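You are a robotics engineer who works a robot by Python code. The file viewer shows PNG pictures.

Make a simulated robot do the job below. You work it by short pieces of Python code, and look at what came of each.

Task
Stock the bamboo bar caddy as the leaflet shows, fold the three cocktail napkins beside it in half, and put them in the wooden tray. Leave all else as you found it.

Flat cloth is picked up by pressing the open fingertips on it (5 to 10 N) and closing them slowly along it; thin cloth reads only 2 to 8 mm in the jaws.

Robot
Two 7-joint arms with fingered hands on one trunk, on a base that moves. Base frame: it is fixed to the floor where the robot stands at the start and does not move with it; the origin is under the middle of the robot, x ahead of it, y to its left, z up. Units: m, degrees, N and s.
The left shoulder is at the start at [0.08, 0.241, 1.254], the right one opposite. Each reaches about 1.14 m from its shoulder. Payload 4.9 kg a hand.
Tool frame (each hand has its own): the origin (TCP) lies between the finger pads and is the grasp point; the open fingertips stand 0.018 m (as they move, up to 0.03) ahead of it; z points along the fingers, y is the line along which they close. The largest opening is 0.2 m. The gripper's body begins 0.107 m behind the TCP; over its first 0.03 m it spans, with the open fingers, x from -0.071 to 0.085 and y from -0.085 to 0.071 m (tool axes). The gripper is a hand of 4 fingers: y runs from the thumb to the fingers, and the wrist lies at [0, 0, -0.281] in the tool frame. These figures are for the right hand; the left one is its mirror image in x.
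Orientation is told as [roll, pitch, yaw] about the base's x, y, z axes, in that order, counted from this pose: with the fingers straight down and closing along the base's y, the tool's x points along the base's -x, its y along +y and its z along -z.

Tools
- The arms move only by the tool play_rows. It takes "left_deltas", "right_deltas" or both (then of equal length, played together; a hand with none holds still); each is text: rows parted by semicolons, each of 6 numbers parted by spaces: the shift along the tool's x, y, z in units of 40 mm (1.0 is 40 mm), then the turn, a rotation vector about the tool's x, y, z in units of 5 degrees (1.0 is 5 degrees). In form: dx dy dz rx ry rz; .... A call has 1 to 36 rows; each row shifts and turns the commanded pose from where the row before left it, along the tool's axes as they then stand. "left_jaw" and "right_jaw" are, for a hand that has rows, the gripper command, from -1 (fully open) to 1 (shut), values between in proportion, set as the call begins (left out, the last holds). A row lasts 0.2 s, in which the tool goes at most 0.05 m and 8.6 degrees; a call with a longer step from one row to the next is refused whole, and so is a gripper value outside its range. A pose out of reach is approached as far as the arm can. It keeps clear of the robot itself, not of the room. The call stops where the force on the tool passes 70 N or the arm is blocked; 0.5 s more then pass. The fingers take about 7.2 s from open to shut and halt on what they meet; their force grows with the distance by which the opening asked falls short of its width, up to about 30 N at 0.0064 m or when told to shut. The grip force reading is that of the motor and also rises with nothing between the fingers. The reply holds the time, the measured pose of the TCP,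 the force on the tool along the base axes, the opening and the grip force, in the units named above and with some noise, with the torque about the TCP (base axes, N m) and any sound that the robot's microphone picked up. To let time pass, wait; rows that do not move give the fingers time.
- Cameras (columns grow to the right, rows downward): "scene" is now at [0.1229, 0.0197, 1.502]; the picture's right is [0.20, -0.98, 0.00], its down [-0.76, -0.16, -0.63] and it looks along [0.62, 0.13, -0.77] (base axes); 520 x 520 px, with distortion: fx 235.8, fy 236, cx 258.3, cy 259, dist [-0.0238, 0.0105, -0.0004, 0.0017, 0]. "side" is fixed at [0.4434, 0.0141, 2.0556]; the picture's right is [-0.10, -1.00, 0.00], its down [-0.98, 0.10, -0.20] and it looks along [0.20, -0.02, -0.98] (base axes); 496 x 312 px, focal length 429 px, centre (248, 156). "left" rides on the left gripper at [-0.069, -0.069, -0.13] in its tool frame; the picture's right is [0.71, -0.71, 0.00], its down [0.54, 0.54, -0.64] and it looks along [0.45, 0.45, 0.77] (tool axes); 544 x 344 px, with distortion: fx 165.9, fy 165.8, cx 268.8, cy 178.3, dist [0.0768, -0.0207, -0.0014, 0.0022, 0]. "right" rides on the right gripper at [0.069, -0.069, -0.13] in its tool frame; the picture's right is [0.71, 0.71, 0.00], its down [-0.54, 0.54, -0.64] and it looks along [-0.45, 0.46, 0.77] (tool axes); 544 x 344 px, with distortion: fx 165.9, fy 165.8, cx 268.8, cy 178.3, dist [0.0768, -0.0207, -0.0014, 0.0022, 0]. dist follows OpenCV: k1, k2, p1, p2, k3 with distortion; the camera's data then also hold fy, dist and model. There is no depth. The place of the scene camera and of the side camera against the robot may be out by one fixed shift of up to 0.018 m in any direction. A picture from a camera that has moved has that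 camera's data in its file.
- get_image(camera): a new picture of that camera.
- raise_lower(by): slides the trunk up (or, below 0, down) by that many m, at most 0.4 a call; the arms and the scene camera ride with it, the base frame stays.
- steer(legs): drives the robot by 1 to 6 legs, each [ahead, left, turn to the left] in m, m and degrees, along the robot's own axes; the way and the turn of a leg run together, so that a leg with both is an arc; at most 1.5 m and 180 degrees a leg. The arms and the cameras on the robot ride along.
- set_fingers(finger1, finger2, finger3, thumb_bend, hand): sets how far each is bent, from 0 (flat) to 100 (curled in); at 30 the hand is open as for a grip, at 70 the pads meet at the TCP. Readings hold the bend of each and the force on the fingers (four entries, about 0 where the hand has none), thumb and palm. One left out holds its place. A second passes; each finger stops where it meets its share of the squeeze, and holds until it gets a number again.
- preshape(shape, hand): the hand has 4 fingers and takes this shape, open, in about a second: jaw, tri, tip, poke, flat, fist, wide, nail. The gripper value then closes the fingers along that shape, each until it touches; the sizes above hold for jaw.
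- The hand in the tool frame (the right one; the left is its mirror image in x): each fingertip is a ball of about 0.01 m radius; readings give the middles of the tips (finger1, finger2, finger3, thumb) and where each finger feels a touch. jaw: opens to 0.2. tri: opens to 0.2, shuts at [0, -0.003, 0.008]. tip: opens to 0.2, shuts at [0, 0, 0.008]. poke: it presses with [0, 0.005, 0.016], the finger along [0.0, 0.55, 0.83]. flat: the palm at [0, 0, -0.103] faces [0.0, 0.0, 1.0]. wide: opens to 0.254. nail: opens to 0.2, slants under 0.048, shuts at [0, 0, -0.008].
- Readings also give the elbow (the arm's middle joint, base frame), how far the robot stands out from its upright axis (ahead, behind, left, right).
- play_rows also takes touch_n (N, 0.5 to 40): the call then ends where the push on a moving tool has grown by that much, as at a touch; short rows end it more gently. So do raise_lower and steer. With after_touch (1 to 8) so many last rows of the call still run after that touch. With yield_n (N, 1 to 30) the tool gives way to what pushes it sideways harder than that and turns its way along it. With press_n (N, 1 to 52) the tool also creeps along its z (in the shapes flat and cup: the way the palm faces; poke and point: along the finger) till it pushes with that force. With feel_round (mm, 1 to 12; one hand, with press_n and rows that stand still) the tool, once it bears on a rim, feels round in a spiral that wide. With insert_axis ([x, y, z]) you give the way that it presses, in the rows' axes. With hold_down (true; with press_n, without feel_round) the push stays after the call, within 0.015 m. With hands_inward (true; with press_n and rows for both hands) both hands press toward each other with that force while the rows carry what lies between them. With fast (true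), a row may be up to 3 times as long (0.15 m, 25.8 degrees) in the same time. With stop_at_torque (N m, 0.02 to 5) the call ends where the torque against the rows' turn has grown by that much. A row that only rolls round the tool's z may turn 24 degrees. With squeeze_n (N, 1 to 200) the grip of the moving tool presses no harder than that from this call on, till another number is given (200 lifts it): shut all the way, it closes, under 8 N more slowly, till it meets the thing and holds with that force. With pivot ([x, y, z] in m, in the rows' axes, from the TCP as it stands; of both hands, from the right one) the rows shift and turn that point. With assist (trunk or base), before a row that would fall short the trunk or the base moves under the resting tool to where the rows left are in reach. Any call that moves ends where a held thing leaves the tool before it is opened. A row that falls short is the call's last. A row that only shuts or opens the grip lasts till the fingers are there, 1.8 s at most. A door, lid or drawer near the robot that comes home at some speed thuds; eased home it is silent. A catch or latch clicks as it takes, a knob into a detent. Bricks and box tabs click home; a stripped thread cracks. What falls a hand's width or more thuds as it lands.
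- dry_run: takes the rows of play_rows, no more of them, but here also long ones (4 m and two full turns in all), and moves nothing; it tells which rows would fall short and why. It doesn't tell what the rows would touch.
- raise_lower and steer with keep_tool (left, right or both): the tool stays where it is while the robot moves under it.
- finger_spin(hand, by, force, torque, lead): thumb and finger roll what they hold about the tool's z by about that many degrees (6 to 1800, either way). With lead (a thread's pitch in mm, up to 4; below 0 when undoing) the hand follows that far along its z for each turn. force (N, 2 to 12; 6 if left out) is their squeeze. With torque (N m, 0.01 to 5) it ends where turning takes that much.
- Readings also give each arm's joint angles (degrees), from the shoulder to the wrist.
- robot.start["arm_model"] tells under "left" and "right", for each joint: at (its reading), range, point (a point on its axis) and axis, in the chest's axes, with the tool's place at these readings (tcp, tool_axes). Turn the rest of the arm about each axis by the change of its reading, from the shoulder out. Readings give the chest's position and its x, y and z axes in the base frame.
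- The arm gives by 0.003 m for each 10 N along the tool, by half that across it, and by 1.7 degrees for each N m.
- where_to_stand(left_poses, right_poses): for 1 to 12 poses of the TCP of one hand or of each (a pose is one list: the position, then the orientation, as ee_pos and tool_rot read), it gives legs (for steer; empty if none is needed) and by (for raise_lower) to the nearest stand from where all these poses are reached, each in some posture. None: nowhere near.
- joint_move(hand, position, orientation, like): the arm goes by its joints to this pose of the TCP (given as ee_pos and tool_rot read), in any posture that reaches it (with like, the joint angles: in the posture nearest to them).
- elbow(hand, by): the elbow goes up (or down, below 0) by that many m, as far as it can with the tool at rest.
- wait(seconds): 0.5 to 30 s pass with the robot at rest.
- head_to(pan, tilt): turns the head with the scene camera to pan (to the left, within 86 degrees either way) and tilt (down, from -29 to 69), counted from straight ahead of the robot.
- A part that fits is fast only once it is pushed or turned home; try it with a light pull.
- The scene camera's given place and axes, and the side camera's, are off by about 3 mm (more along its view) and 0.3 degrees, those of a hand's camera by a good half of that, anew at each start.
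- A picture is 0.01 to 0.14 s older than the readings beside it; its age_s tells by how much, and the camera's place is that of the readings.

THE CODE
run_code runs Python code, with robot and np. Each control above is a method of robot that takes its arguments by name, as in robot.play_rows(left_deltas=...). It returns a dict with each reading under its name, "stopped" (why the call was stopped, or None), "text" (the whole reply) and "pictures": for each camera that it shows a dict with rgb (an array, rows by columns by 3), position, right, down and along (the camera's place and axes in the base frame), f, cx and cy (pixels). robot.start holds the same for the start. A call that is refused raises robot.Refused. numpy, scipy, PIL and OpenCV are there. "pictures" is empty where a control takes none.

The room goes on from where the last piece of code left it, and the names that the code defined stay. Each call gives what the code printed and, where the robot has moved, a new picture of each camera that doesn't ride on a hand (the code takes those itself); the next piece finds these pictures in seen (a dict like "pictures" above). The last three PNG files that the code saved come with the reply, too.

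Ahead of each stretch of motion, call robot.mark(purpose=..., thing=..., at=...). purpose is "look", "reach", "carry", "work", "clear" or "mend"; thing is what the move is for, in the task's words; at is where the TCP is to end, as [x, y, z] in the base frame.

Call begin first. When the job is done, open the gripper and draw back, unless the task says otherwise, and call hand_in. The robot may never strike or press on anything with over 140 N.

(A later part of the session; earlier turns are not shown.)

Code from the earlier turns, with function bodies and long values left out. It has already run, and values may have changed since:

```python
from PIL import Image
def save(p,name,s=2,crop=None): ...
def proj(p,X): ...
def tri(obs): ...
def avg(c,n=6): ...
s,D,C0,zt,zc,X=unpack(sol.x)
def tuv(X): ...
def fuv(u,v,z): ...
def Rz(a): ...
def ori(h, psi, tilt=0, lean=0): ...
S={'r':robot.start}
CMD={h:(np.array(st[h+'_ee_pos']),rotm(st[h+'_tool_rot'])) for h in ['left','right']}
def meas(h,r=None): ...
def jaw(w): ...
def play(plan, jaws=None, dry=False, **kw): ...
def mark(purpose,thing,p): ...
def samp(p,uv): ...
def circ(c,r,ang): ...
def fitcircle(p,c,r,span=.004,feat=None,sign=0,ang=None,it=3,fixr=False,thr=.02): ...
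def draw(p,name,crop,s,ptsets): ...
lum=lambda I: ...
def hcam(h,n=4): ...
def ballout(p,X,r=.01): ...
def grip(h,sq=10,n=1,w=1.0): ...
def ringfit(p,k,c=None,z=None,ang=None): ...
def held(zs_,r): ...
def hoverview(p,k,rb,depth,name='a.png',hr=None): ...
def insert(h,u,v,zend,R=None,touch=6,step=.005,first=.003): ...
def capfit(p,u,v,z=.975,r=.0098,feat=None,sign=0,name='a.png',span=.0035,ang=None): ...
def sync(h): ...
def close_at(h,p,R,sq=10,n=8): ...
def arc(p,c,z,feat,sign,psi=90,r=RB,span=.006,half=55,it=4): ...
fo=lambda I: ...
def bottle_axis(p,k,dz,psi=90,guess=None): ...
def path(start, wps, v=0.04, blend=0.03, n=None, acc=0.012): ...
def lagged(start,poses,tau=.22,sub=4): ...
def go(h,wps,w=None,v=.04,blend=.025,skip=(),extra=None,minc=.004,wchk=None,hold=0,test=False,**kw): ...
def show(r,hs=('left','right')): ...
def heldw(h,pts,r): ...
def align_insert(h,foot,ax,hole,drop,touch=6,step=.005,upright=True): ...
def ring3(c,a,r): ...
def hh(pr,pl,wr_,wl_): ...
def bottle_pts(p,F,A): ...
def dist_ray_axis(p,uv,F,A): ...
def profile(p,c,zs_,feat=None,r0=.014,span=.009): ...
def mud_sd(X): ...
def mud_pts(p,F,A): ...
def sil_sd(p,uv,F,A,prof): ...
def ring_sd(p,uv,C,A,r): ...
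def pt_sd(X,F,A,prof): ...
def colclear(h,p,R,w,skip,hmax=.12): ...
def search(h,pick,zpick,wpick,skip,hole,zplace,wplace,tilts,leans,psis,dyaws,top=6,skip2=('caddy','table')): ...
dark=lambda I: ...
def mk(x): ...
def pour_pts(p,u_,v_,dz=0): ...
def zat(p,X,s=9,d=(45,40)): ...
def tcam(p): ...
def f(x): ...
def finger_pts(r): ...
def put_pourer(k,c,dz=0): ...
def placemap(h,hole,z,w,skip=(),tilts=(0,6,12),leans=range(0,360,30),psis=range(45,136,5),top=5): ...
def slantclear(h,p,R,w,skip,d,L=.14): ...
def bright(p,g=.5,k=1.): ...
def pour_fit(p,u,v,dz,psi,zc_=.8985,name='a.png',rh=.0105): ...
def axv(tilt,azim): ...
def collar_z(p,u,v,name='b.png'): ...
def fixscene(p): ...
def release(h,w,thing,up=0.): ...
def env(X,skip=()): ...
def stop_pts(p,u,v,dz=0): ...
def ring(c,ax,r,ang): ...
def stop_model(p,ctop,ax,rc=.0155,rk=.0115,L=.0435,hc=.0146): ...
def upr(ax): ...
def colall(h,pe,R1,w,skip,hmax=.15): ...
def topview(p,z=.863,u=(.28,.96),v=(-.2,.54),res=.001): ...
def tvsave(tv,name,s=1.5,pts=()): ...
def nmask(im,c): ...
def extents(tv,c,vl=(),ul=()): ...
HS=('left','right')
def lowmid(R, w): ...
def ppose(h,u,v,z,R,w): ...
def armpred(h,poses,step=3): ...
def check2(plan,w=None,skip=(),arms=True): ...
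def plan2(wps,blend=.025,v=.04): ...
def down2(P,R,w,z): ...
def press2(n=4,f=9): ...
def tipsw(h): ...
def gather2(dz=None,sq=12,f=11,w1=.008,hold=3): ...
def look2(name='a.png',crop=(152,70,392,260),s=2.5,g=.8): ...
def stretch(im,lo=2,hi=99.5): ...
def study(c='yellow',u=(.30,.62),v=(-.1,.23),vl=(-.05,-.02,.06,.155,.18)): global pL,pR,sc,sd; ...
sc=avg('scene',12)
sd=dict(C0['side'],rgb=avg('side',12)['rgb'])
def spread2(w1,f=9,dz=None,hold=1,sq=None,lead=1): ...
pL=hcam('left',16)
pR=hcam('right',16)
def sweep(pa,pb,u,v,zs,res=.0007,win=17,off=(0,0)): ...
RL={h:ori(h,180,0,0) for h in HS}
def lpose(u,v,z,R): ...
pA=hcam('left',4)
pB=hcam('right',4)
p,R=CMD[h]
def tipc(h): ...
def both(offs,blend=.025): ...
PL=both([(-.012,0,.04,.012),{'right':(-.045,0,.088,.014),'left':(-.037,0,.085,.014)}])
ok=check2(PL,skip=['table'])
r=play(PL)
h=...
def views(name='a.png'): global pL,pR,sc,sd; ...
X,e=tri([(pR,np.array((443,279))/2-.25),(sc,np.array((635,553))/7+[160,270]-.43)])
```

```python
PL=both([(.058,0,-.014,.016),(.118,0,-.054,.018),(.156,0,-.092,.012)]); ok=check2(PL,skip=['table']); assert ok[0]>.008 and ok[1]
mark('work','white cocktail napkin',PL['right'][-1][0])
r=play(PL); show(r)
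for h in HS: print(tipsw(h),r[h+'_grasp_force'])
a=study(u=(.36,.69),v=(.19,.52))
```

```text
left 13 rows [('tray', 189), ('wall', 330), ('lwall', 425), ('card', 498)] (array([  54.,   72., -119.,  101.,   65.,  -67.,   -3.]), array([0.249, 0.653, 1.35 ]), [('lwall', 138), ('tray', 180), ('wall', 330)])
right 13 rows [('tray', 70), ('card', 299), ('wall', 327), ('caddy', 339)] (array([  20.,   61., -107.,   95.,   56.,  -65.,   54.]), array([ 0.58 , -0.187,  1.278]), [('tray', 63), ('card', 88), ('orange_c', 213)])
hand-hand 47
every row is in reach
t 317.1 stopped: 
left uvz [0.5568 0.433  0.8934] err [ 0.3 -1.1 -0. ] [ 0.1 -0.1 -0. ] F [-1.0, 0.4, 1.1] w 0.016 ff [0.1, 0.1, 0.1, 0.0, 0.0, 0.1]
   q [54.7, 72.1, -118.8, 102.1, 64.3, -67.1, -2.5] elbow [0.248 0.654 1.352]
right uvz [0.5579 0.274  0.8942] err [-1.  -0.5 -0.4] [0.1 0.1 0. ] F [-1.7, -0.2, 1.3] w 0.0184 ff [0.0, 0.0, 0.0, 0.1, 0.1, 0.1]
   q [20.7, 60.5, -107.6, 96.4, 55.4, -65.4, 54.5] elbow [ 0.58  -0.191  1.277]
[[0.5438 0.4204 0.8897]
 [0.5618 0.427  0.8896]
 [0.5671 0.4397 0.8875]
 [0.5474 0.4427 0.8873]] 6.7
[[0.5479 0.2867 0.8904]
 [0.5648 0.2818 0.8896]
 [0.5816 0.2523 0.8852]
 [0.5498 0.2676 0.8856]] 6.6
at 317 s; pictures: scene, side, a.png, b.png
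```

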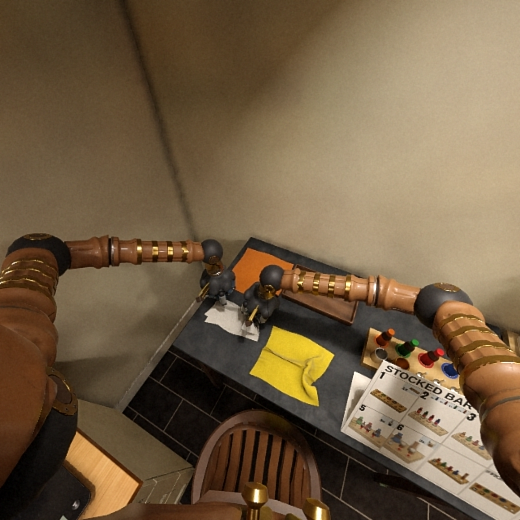

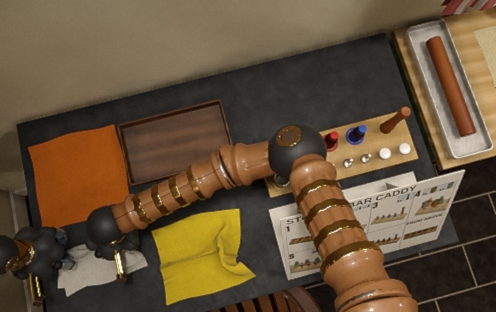

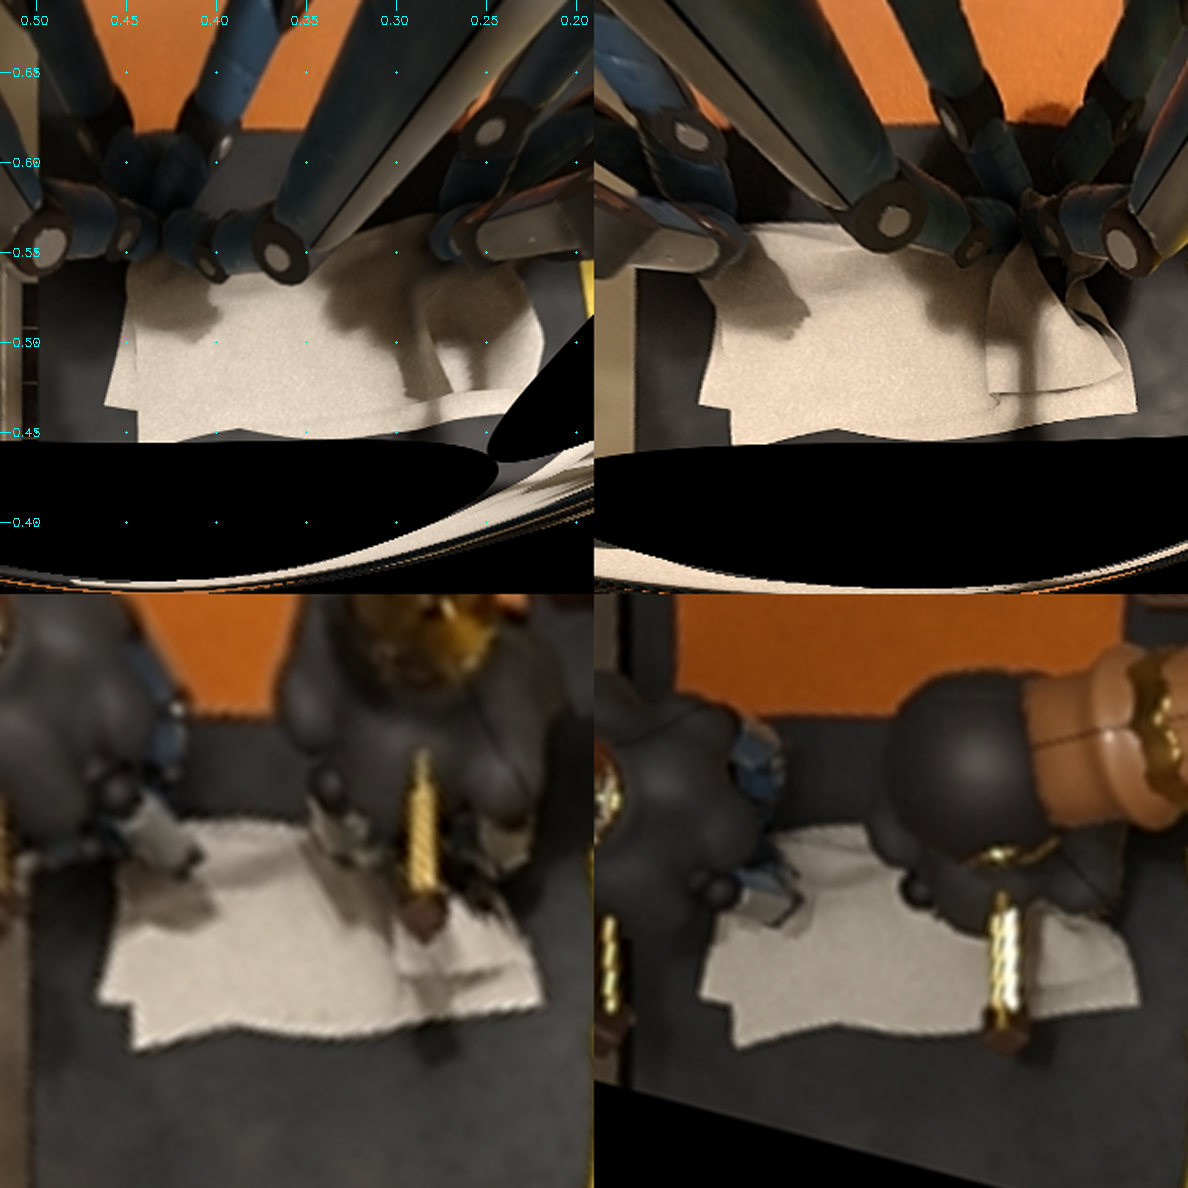

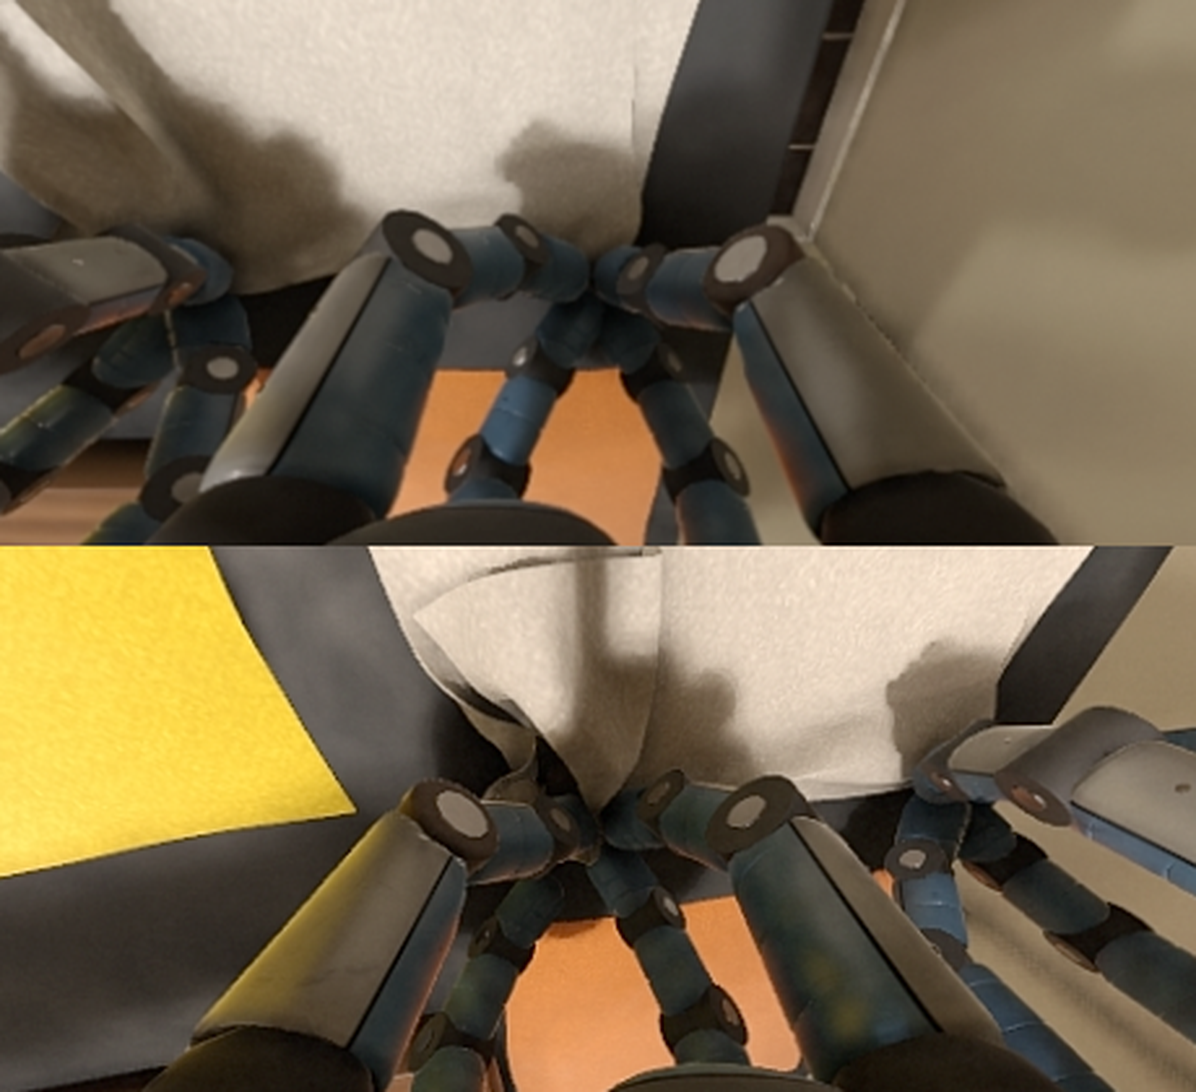

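```python
for h in HS: sync(h)
mark('clear','white cocktail napkin',CMD['right'][0]+[0,0,.04])
r=play({h:[(CMD[h][0]+[0,0,d],CMD[h][1]) for d in (0,0,0,.001,.004,.010,.018,.027,.035,.04)] for h in HS},{h:jaw(.055) for h in HS}); show(r)
a=study(u=(.36,.69),v=(.19,.52))
```

```text
t 320.2 stopped: 
left uvz [0.5566 0.4339 0.9334] err [-0.4  0.9  0. ] [-0.1 -0.   0. ] F [0.4, 1.5, 0.4] w 0.0552 ff [0.1, 0.0, 0.0, 0.0, 0.0, 0.1]
   q [55.9, 74.7, -116.4, 106.0, 66.4, -69.8, -1.7] elbow [0.243 0.663 1.373]
right uvz [0.5583 0.2747 0.9346] err [0.2 0.7 0.4] [-0.  -0.1 -0. ] F [1.2, -1.1, -0.4] w 0.0552 ff [0.0, 0.0, 0.0, 0.0, 0.0, 0.1]
   q [21.1, 63.1, -105.7, 100.3, 57.4, -68.4, 56.0] elbow [ 0.59  -0.195  1.296]
at 320 s; pictures: scene, side, a.png, b.png
```

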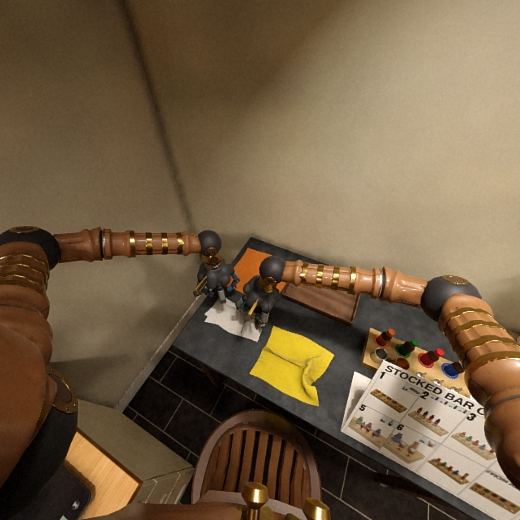

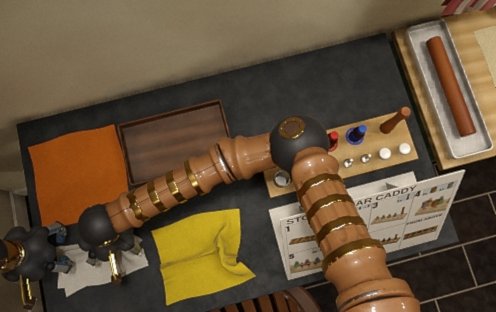

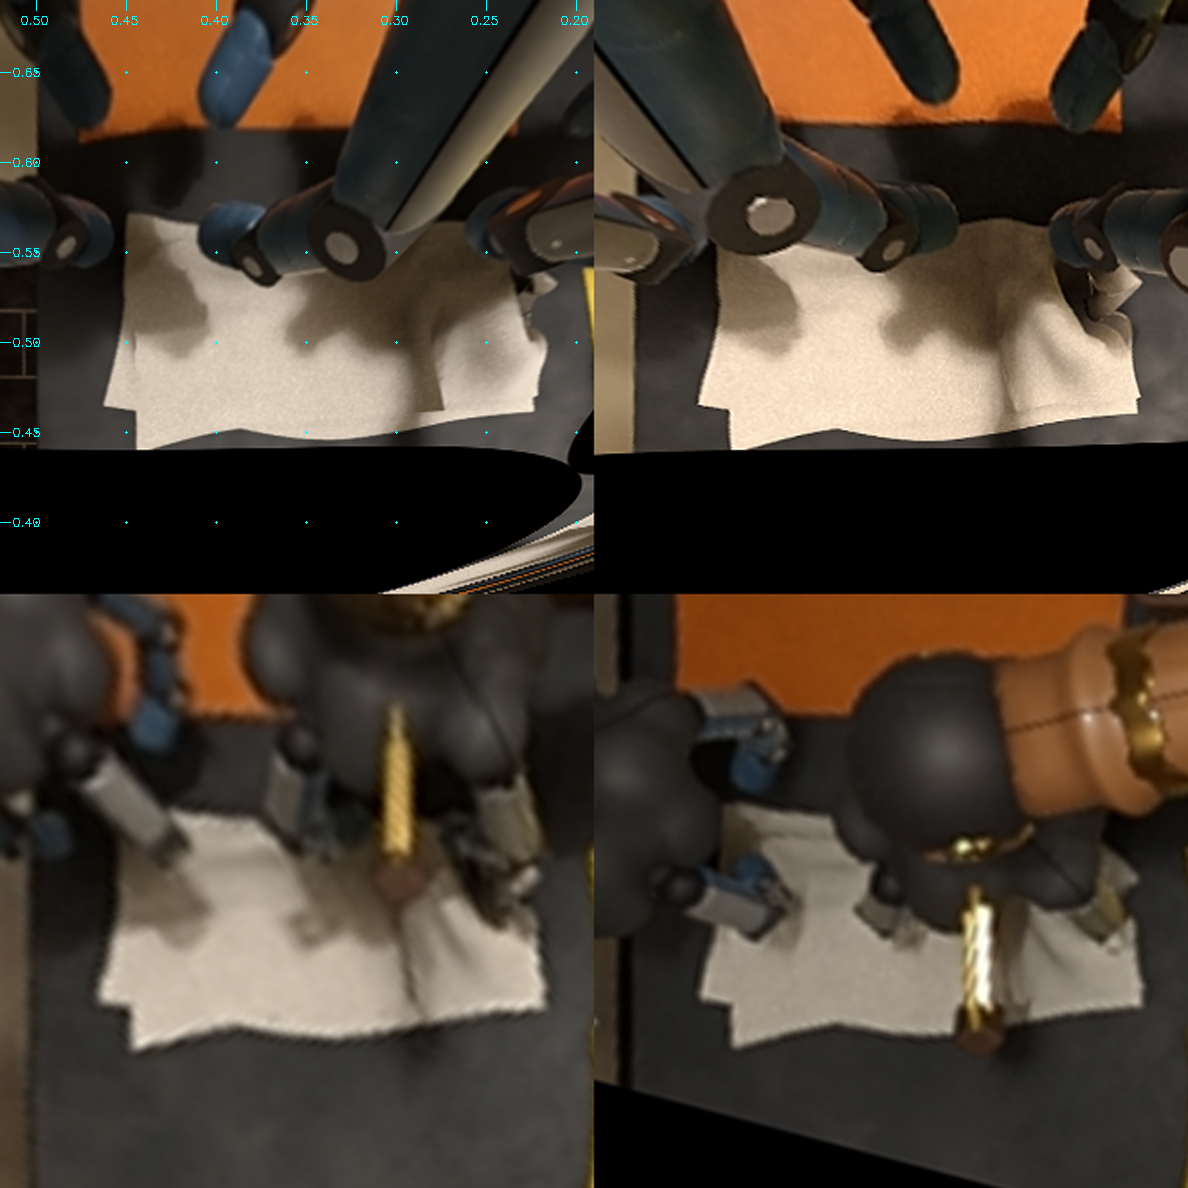

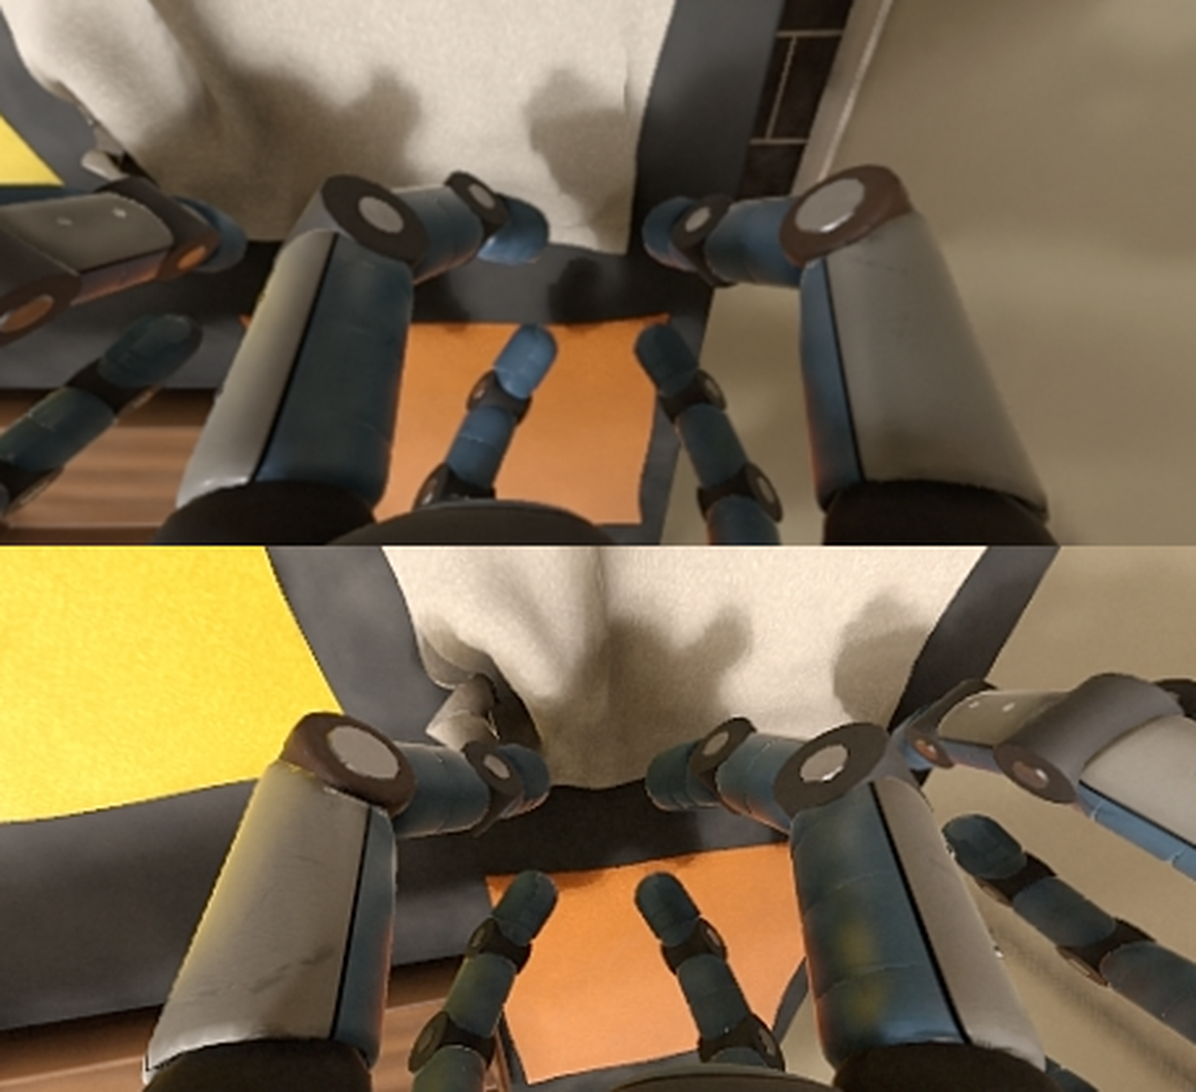

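```python
W1=.072
for h in HS: sync(h)
tg={'left':lpose(.742,.475,.8745,RL['left']),'right':lpose(.745,.292,.925,RL['right'])}
wps={'left':[(tg['left'][0]+fuv(-.05,-.01,.06),RL['left'],.035),(tg['left'][0]+[0,0,.025],RL['left'],.02),tg['left']+(.009,)],
     'right':[(tg['right'][0]+fuv(-.08,-.005,.025),RL['right'],.035),tg['right']+(.02,)]}
PL=plan2(wps); ok=check2(PL,{h:W1 for h in HS},skip=['table']); print(ok)
assert ok[0]>.008 and ok[1]
mark('reach','orange cocktail napkin',tg['left'][0])
r=play(PL,{h:jaw(W1) for h in HS}); show(r)
print(tipsw('left'))
a=study(u=(.59,.92),v=(.19,.52))
sdW=sd; save(topview(sd,z=.864,u=(.40,.62),v=(.19,.50),res=.0004)[0],'c.png',1)
```

```text
left 12 rows [('wall', 144), ('tray', 187), ('lwall', 384), ('card', 507)] (array([  33.,   69., -107.,   62.,   78.,  -66.,  -26.]), array([0.375, 0.556, 1.338]), [('wall', 144), ('lwall', 185), ('tray', 192)])
right 12 rows [('tray', 46), ('wall', 141), ('card', 308), ('easel', 349)] (array([  4.,  68., -97.,  59.,  74., -74.,  29.]), array([ 0.595, -0.074,  1.34 ]), [('tray', 55), ('card', 117), ('wall', 141)])
hand-hand 39
every row is in reach
(np.float64(0.03880093121374806), True)
t 323.1 stopped: 
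left uvz [0.7429 0.4739 0.8822] err [ 1.1 -0.9 -0.3] [-0.2 -0.1  0.1] F [-1.0, -0.4, 0.2] w 0.0718 ff [0.0, 0.0, 0.0, 0.1, 0.1, 0.0]
   q [34.2, 69.7, -107.2, 63.6, 78.1, -65.8, -25.1] elbow [0.371 0.561 1.342]
right uvz [0.7461 0.291  0.9323] err [ 1.2 -0.8 -0.7] [-0.1  0.5  0.4] F [1.2, -1.2, 1.6] w 0.0712 ff [0.1, 0.0, 0.1, 0.0, 0.0, 0.0]
   q [5.5, 68.4, -96.4, 61.3, 73.6, -73.9, 29.7] elbow [ 0.596 -0.084  1.34 ]
[[0.7101 0.4408 0.8743]
 [0.7758 0.4416 0.8745]
 [0.7757 0.5063 0.874 ]
 [0.7113 0.5062 0.8739]]
at 323 s; pictures: scene, side, a.png, b.png, c.png
```

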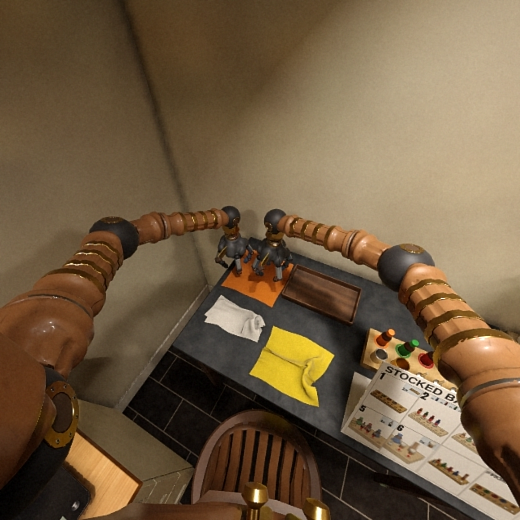

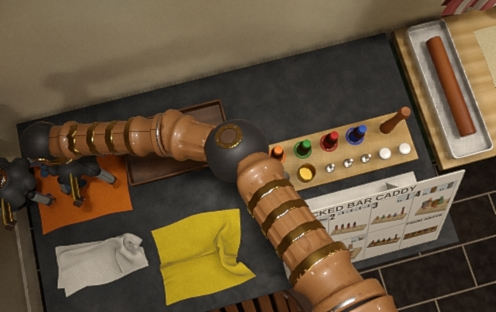

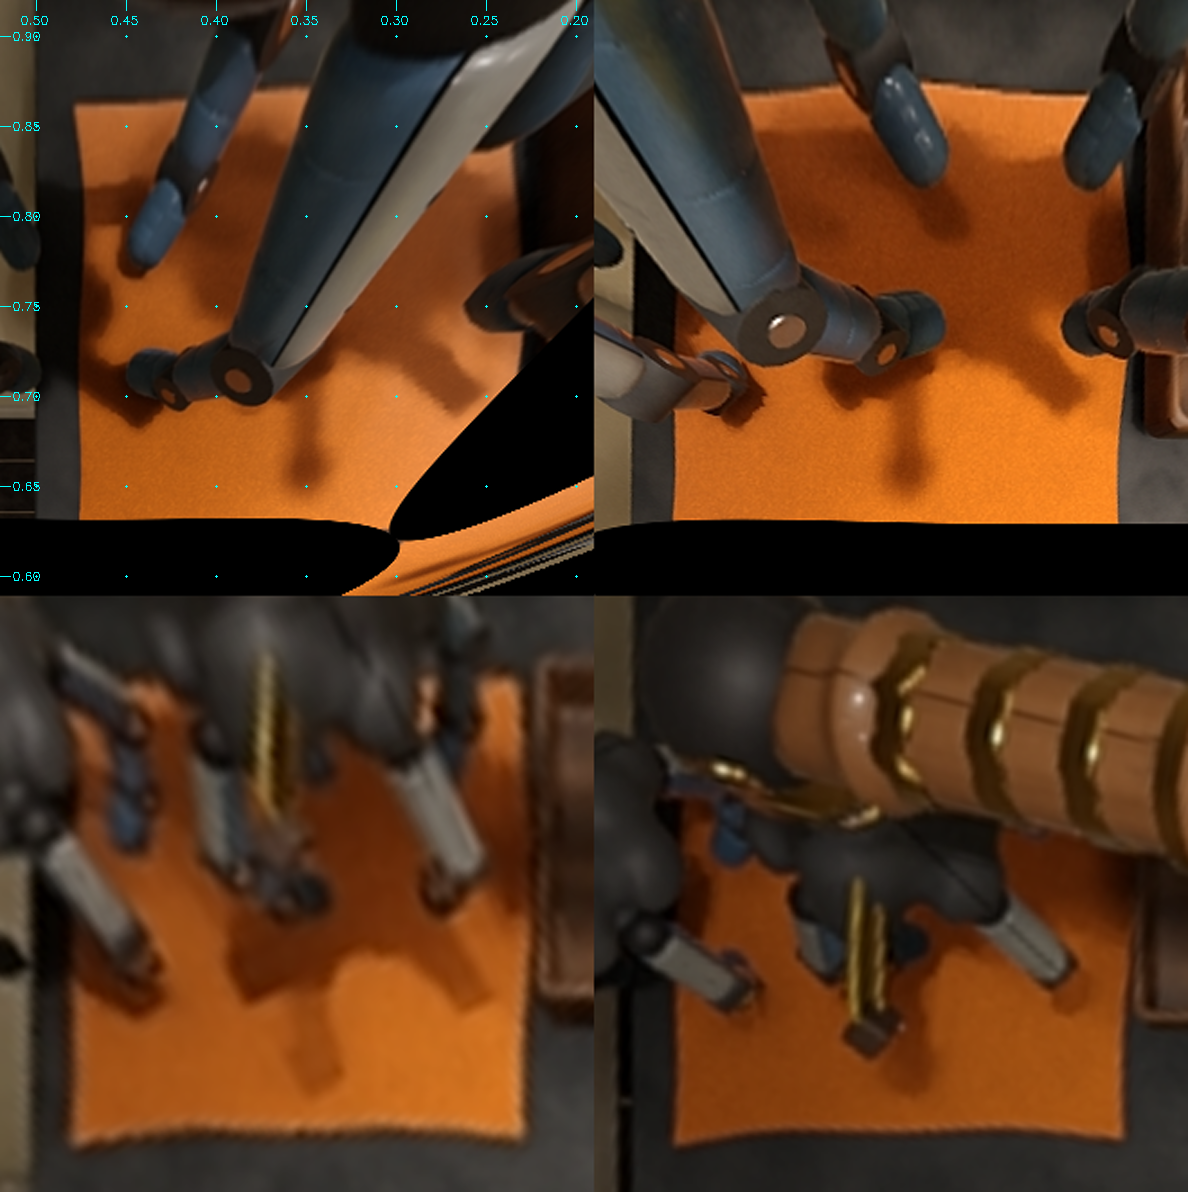

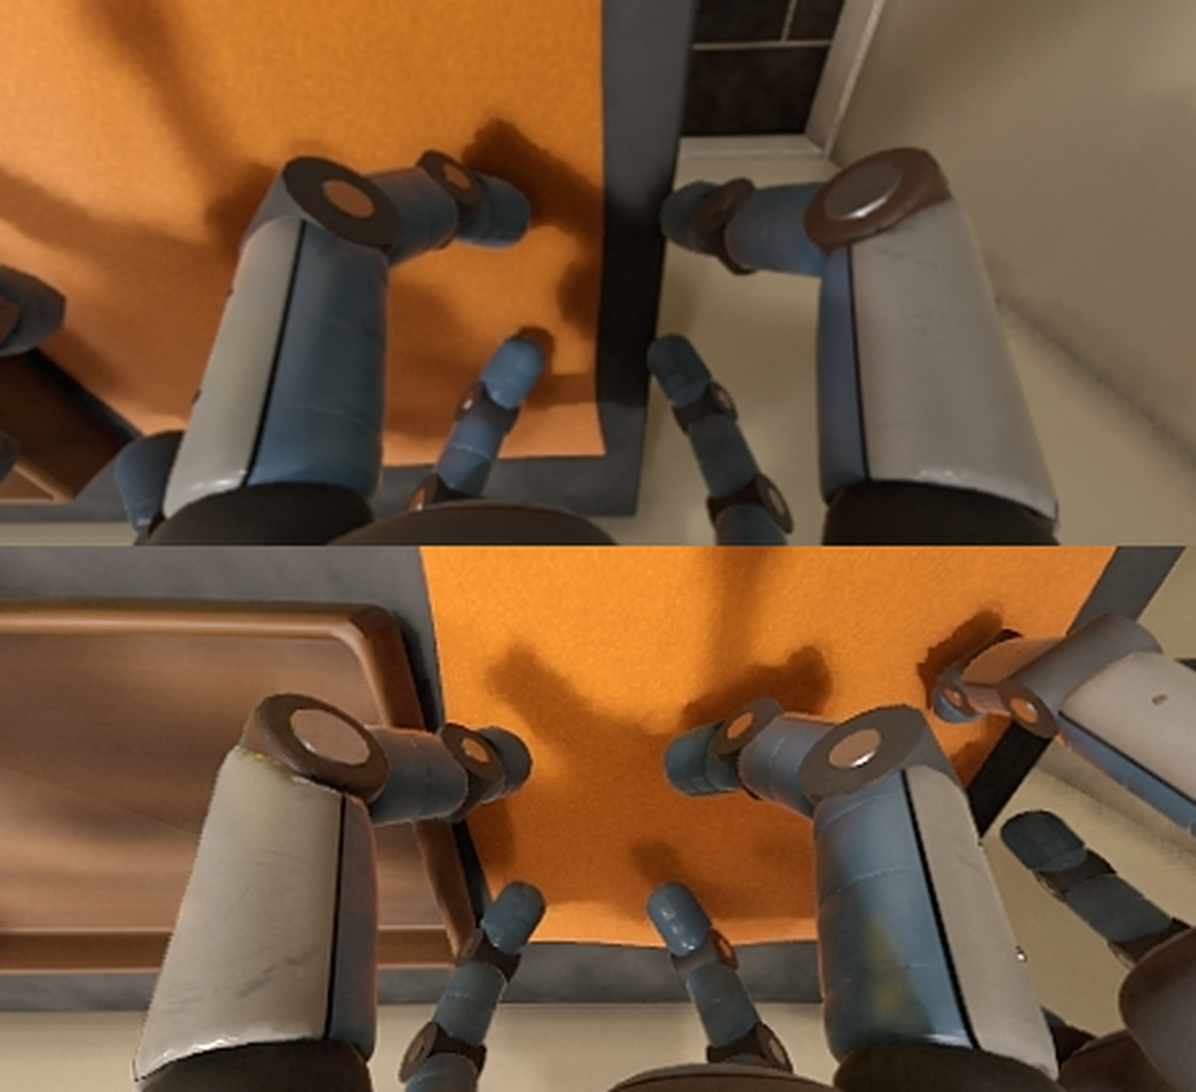

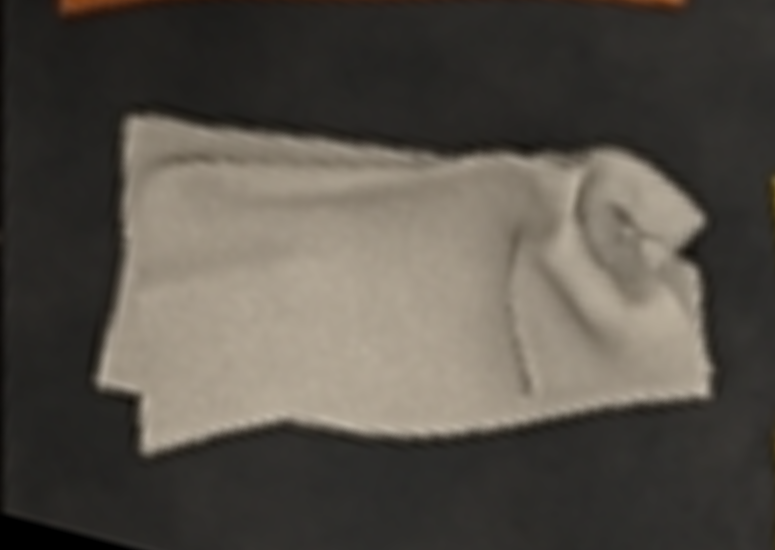

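```python
def zoom(name='c.png',hs=HS,g=.6):
    Image.fromarray(np.hstack([bright({'left':pL,'right':pR}[h],g)['rgb'][100:220,205:345] for h in hs])).resize((700*len(hs),600),Image.BICUBIC).save(name)
h='left'; sync(h); p,R=CMD[h]
r=play({h:[(p+fuv(-.001,0,-.001),R)]*3},press_n=4.5); show(r,[h]); print(tipsw(h))
sync(h); p,R=CMD[h]; mark('work','orange cocktail napkin',p)
r=play({h:[(p,R)]*9},{h:jaw(.024)},press_n=5,squeeze_n=7); show(r,[h]); print(tipsw(h),r[h+'_grasp_force'])
a=study(u=(.59,.92),v=(.19,.52))
Image.fromarray(np.hstack([bright(pL,.7)['rgb'][100:220,205:345],bright(pR,.6)['rgb'][70:190,350:490]])).resize((1400,600),Image.BICUBIC).save('c.png')
```

```text
t 323.8 stopped: 
left uvz [0.7424 0.4739 0.8795] err [0. 0. 0.] [0. 0. 0.] F [1.4, -0.2, 4.1] w 0.0722 ff [0.0, 0.0, 1.8, 0.0, 0.0, 0.0]
   q [34.1, 69.3, -107.1, 63.2, 78.0, -65.6, -25.4] elbow [0.37 0.56 1.34]
[[0.7096 0.4408 0.8716]
 [0.7753 0.4416 0.8718]
 [0.7752 0.5063 0.8713]
 [0.7108 0.5062 0.8712]]
t 326.4 stopped: stopped in row 7 (left hand): the held thing left the tool; the commanded pose is now the 
left uvz [0.7418 0.4747 0.8768] err [0. 0. 0.] [0. 0. 0.] F [-0.5, 1.0, 2.1] w 0.034 ff [0.0, 0.1, 0.0, 0.0, 2.0, 0.1]
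   q [33.7, 69.2, -107.1, 62.6, 77.8, -66.1, -25.4] elbow [0.372 0.557 1.339]
[[0.7325 0.4647 0.8727]
 [0.7517 0.4647 0.8726]
 [0.7524 0.4859 0.8729]
 [0.7234 0.493  0.8708]] 6.9
at 327 s; pictures: scene, side, a.png, b.png, c.png
```

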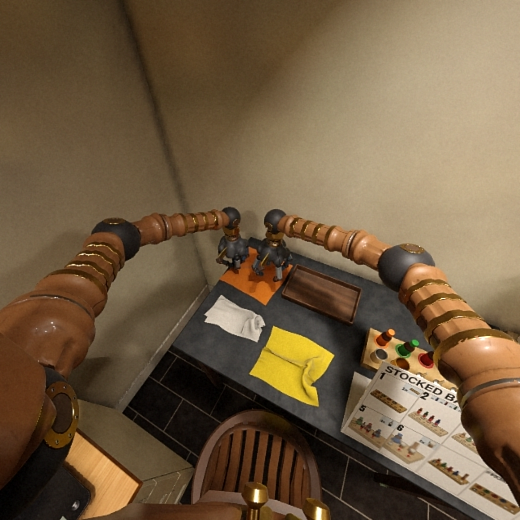

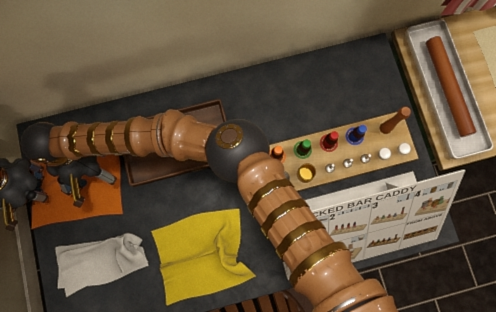

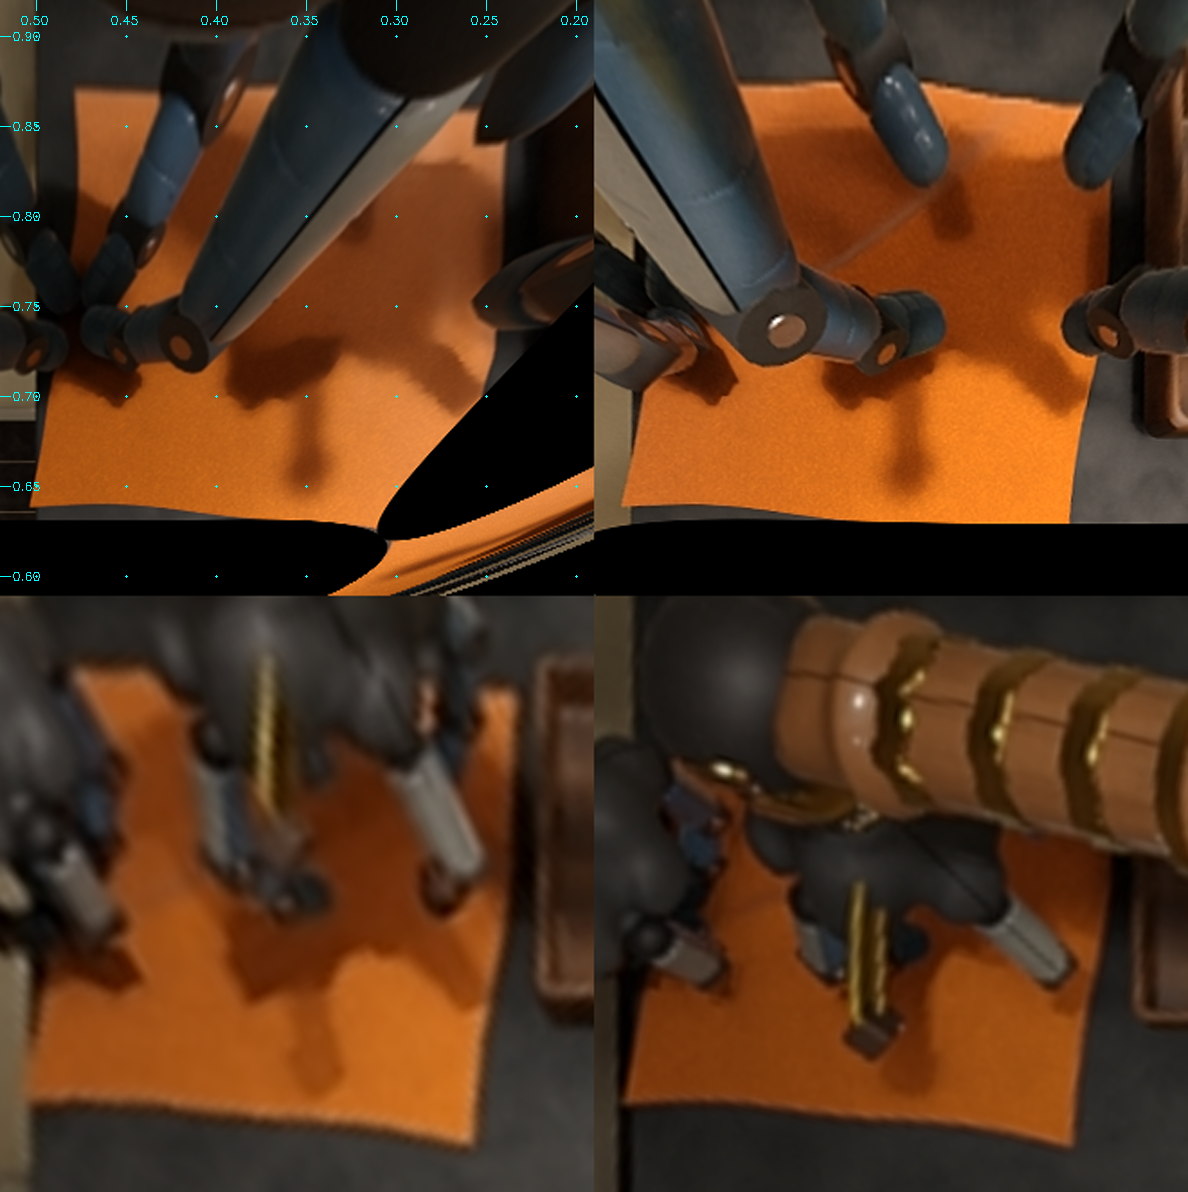

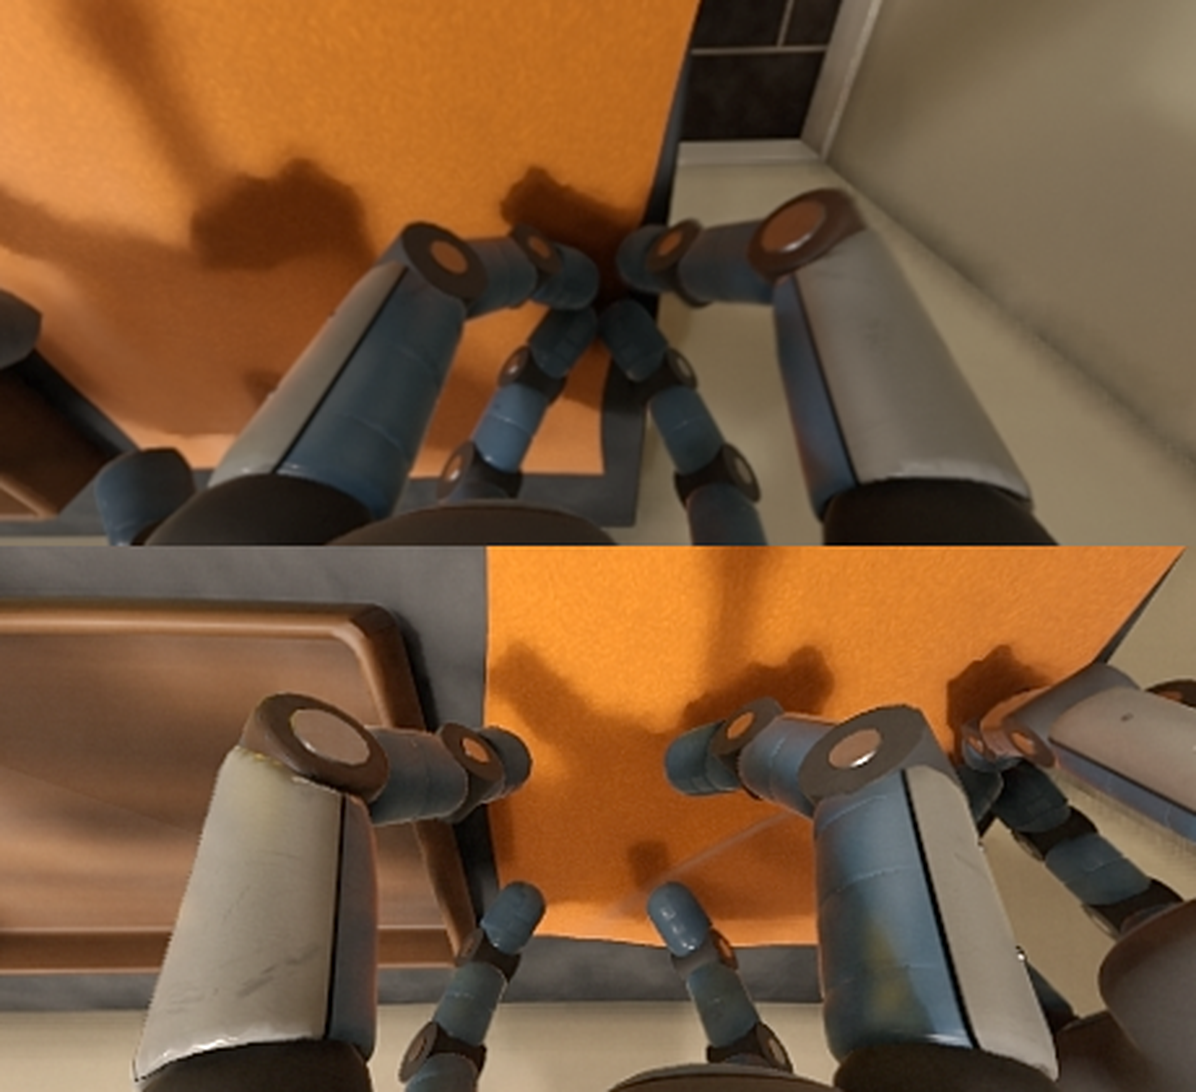

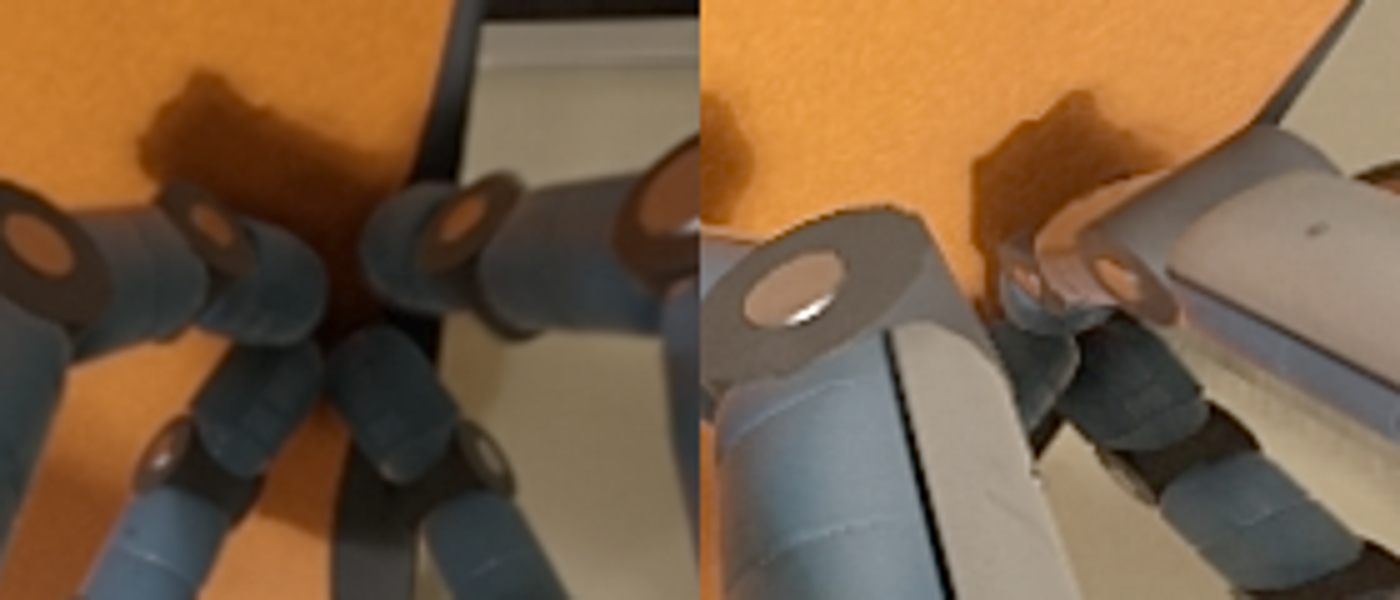

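```python
print(S['r']['stopped'])
RO={h:ori(h,176,0,0) for h in HS}; W1=.075
for h in HS: sync(h)
tg={'left':lpose(.752,.495,.897,RO['left']),'right':lpose(.744,.318,.884,RO['right'])}
wps={'left':[(CMD['left'][0]+[0,0,.014],CMD['left'][1],.012),tg['left']+(.01,)],
     'right':[(tg['right'][0]+[0,0,.022],RO['right'],.012),tg['right']+(.01,)]}
PL=plan2(wps,blend=.012); ok=check2(PL,{'left':.068,'right':W1},skip=['table'],arms=False); print(ok)
assert ok[0]>.008 and ok[1]
mark('mend','orange cocktail napkin',lpose(.744,.318,.872,RO['right'])[0])
r=play(PL,{'left':jaw(.068),'right':jaw(W1)}); show(r)
print(tipsw('right'))
a=study(u=(.59,.92),v=(.19,.52))
```

```text
stopped in row 7 (left hand): the held thing left the tool; the commanded pose is now the measured one
left 6 rows [('wall', 133), ('tray', 203), ('lwall', 363), ('caddy', 559)] 
right 6 rows [('tray', 45), ('wall', 140), ('caddy', 379), ('orange', 401)] 
hand-hand 29
every row is in reach
(np.float64(0.028827744016176205), True)
t 329.6 stopped: 
left uvz [0.7505 0.4961 0.9049] err [-1.7  0.8 -0.1] [-0.2  0.1 -0.2] F [-0.3, -0.2, 1.1] w 0.0668 ff [0.0, 0.0, 0.0, 0.0, 0.0, 0.0]
   q [35.0, 70.9, -105.5, 62.9, 78.8, -67.6, -31.2] elbow [0.369 0.569 1.352]
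right uvz [0.7431 0.3185 0.8925] err [-1.   0.4  0.5] [-0.1  0.  -0.2] F [2.2, -0.1, 2.3] w 0.0746 ff [0.0, 0.1, 0.0, 0.1, 0.1, 0.1]
   q [-1.3, 65.5, -94.6, 50.8, 72.7, -71.1, 29.9] elbow [ 0.572 -0.039  1.32 ]
[[0.7117 0.3534 0.8847]
 [0.7793 0.3504 0.8852]
 [0.7742 0.2833 0.8847]
 [0.7072 0.2877 0.8847]]
at 330 s; pictures: scene, side, a.png, b.png
```

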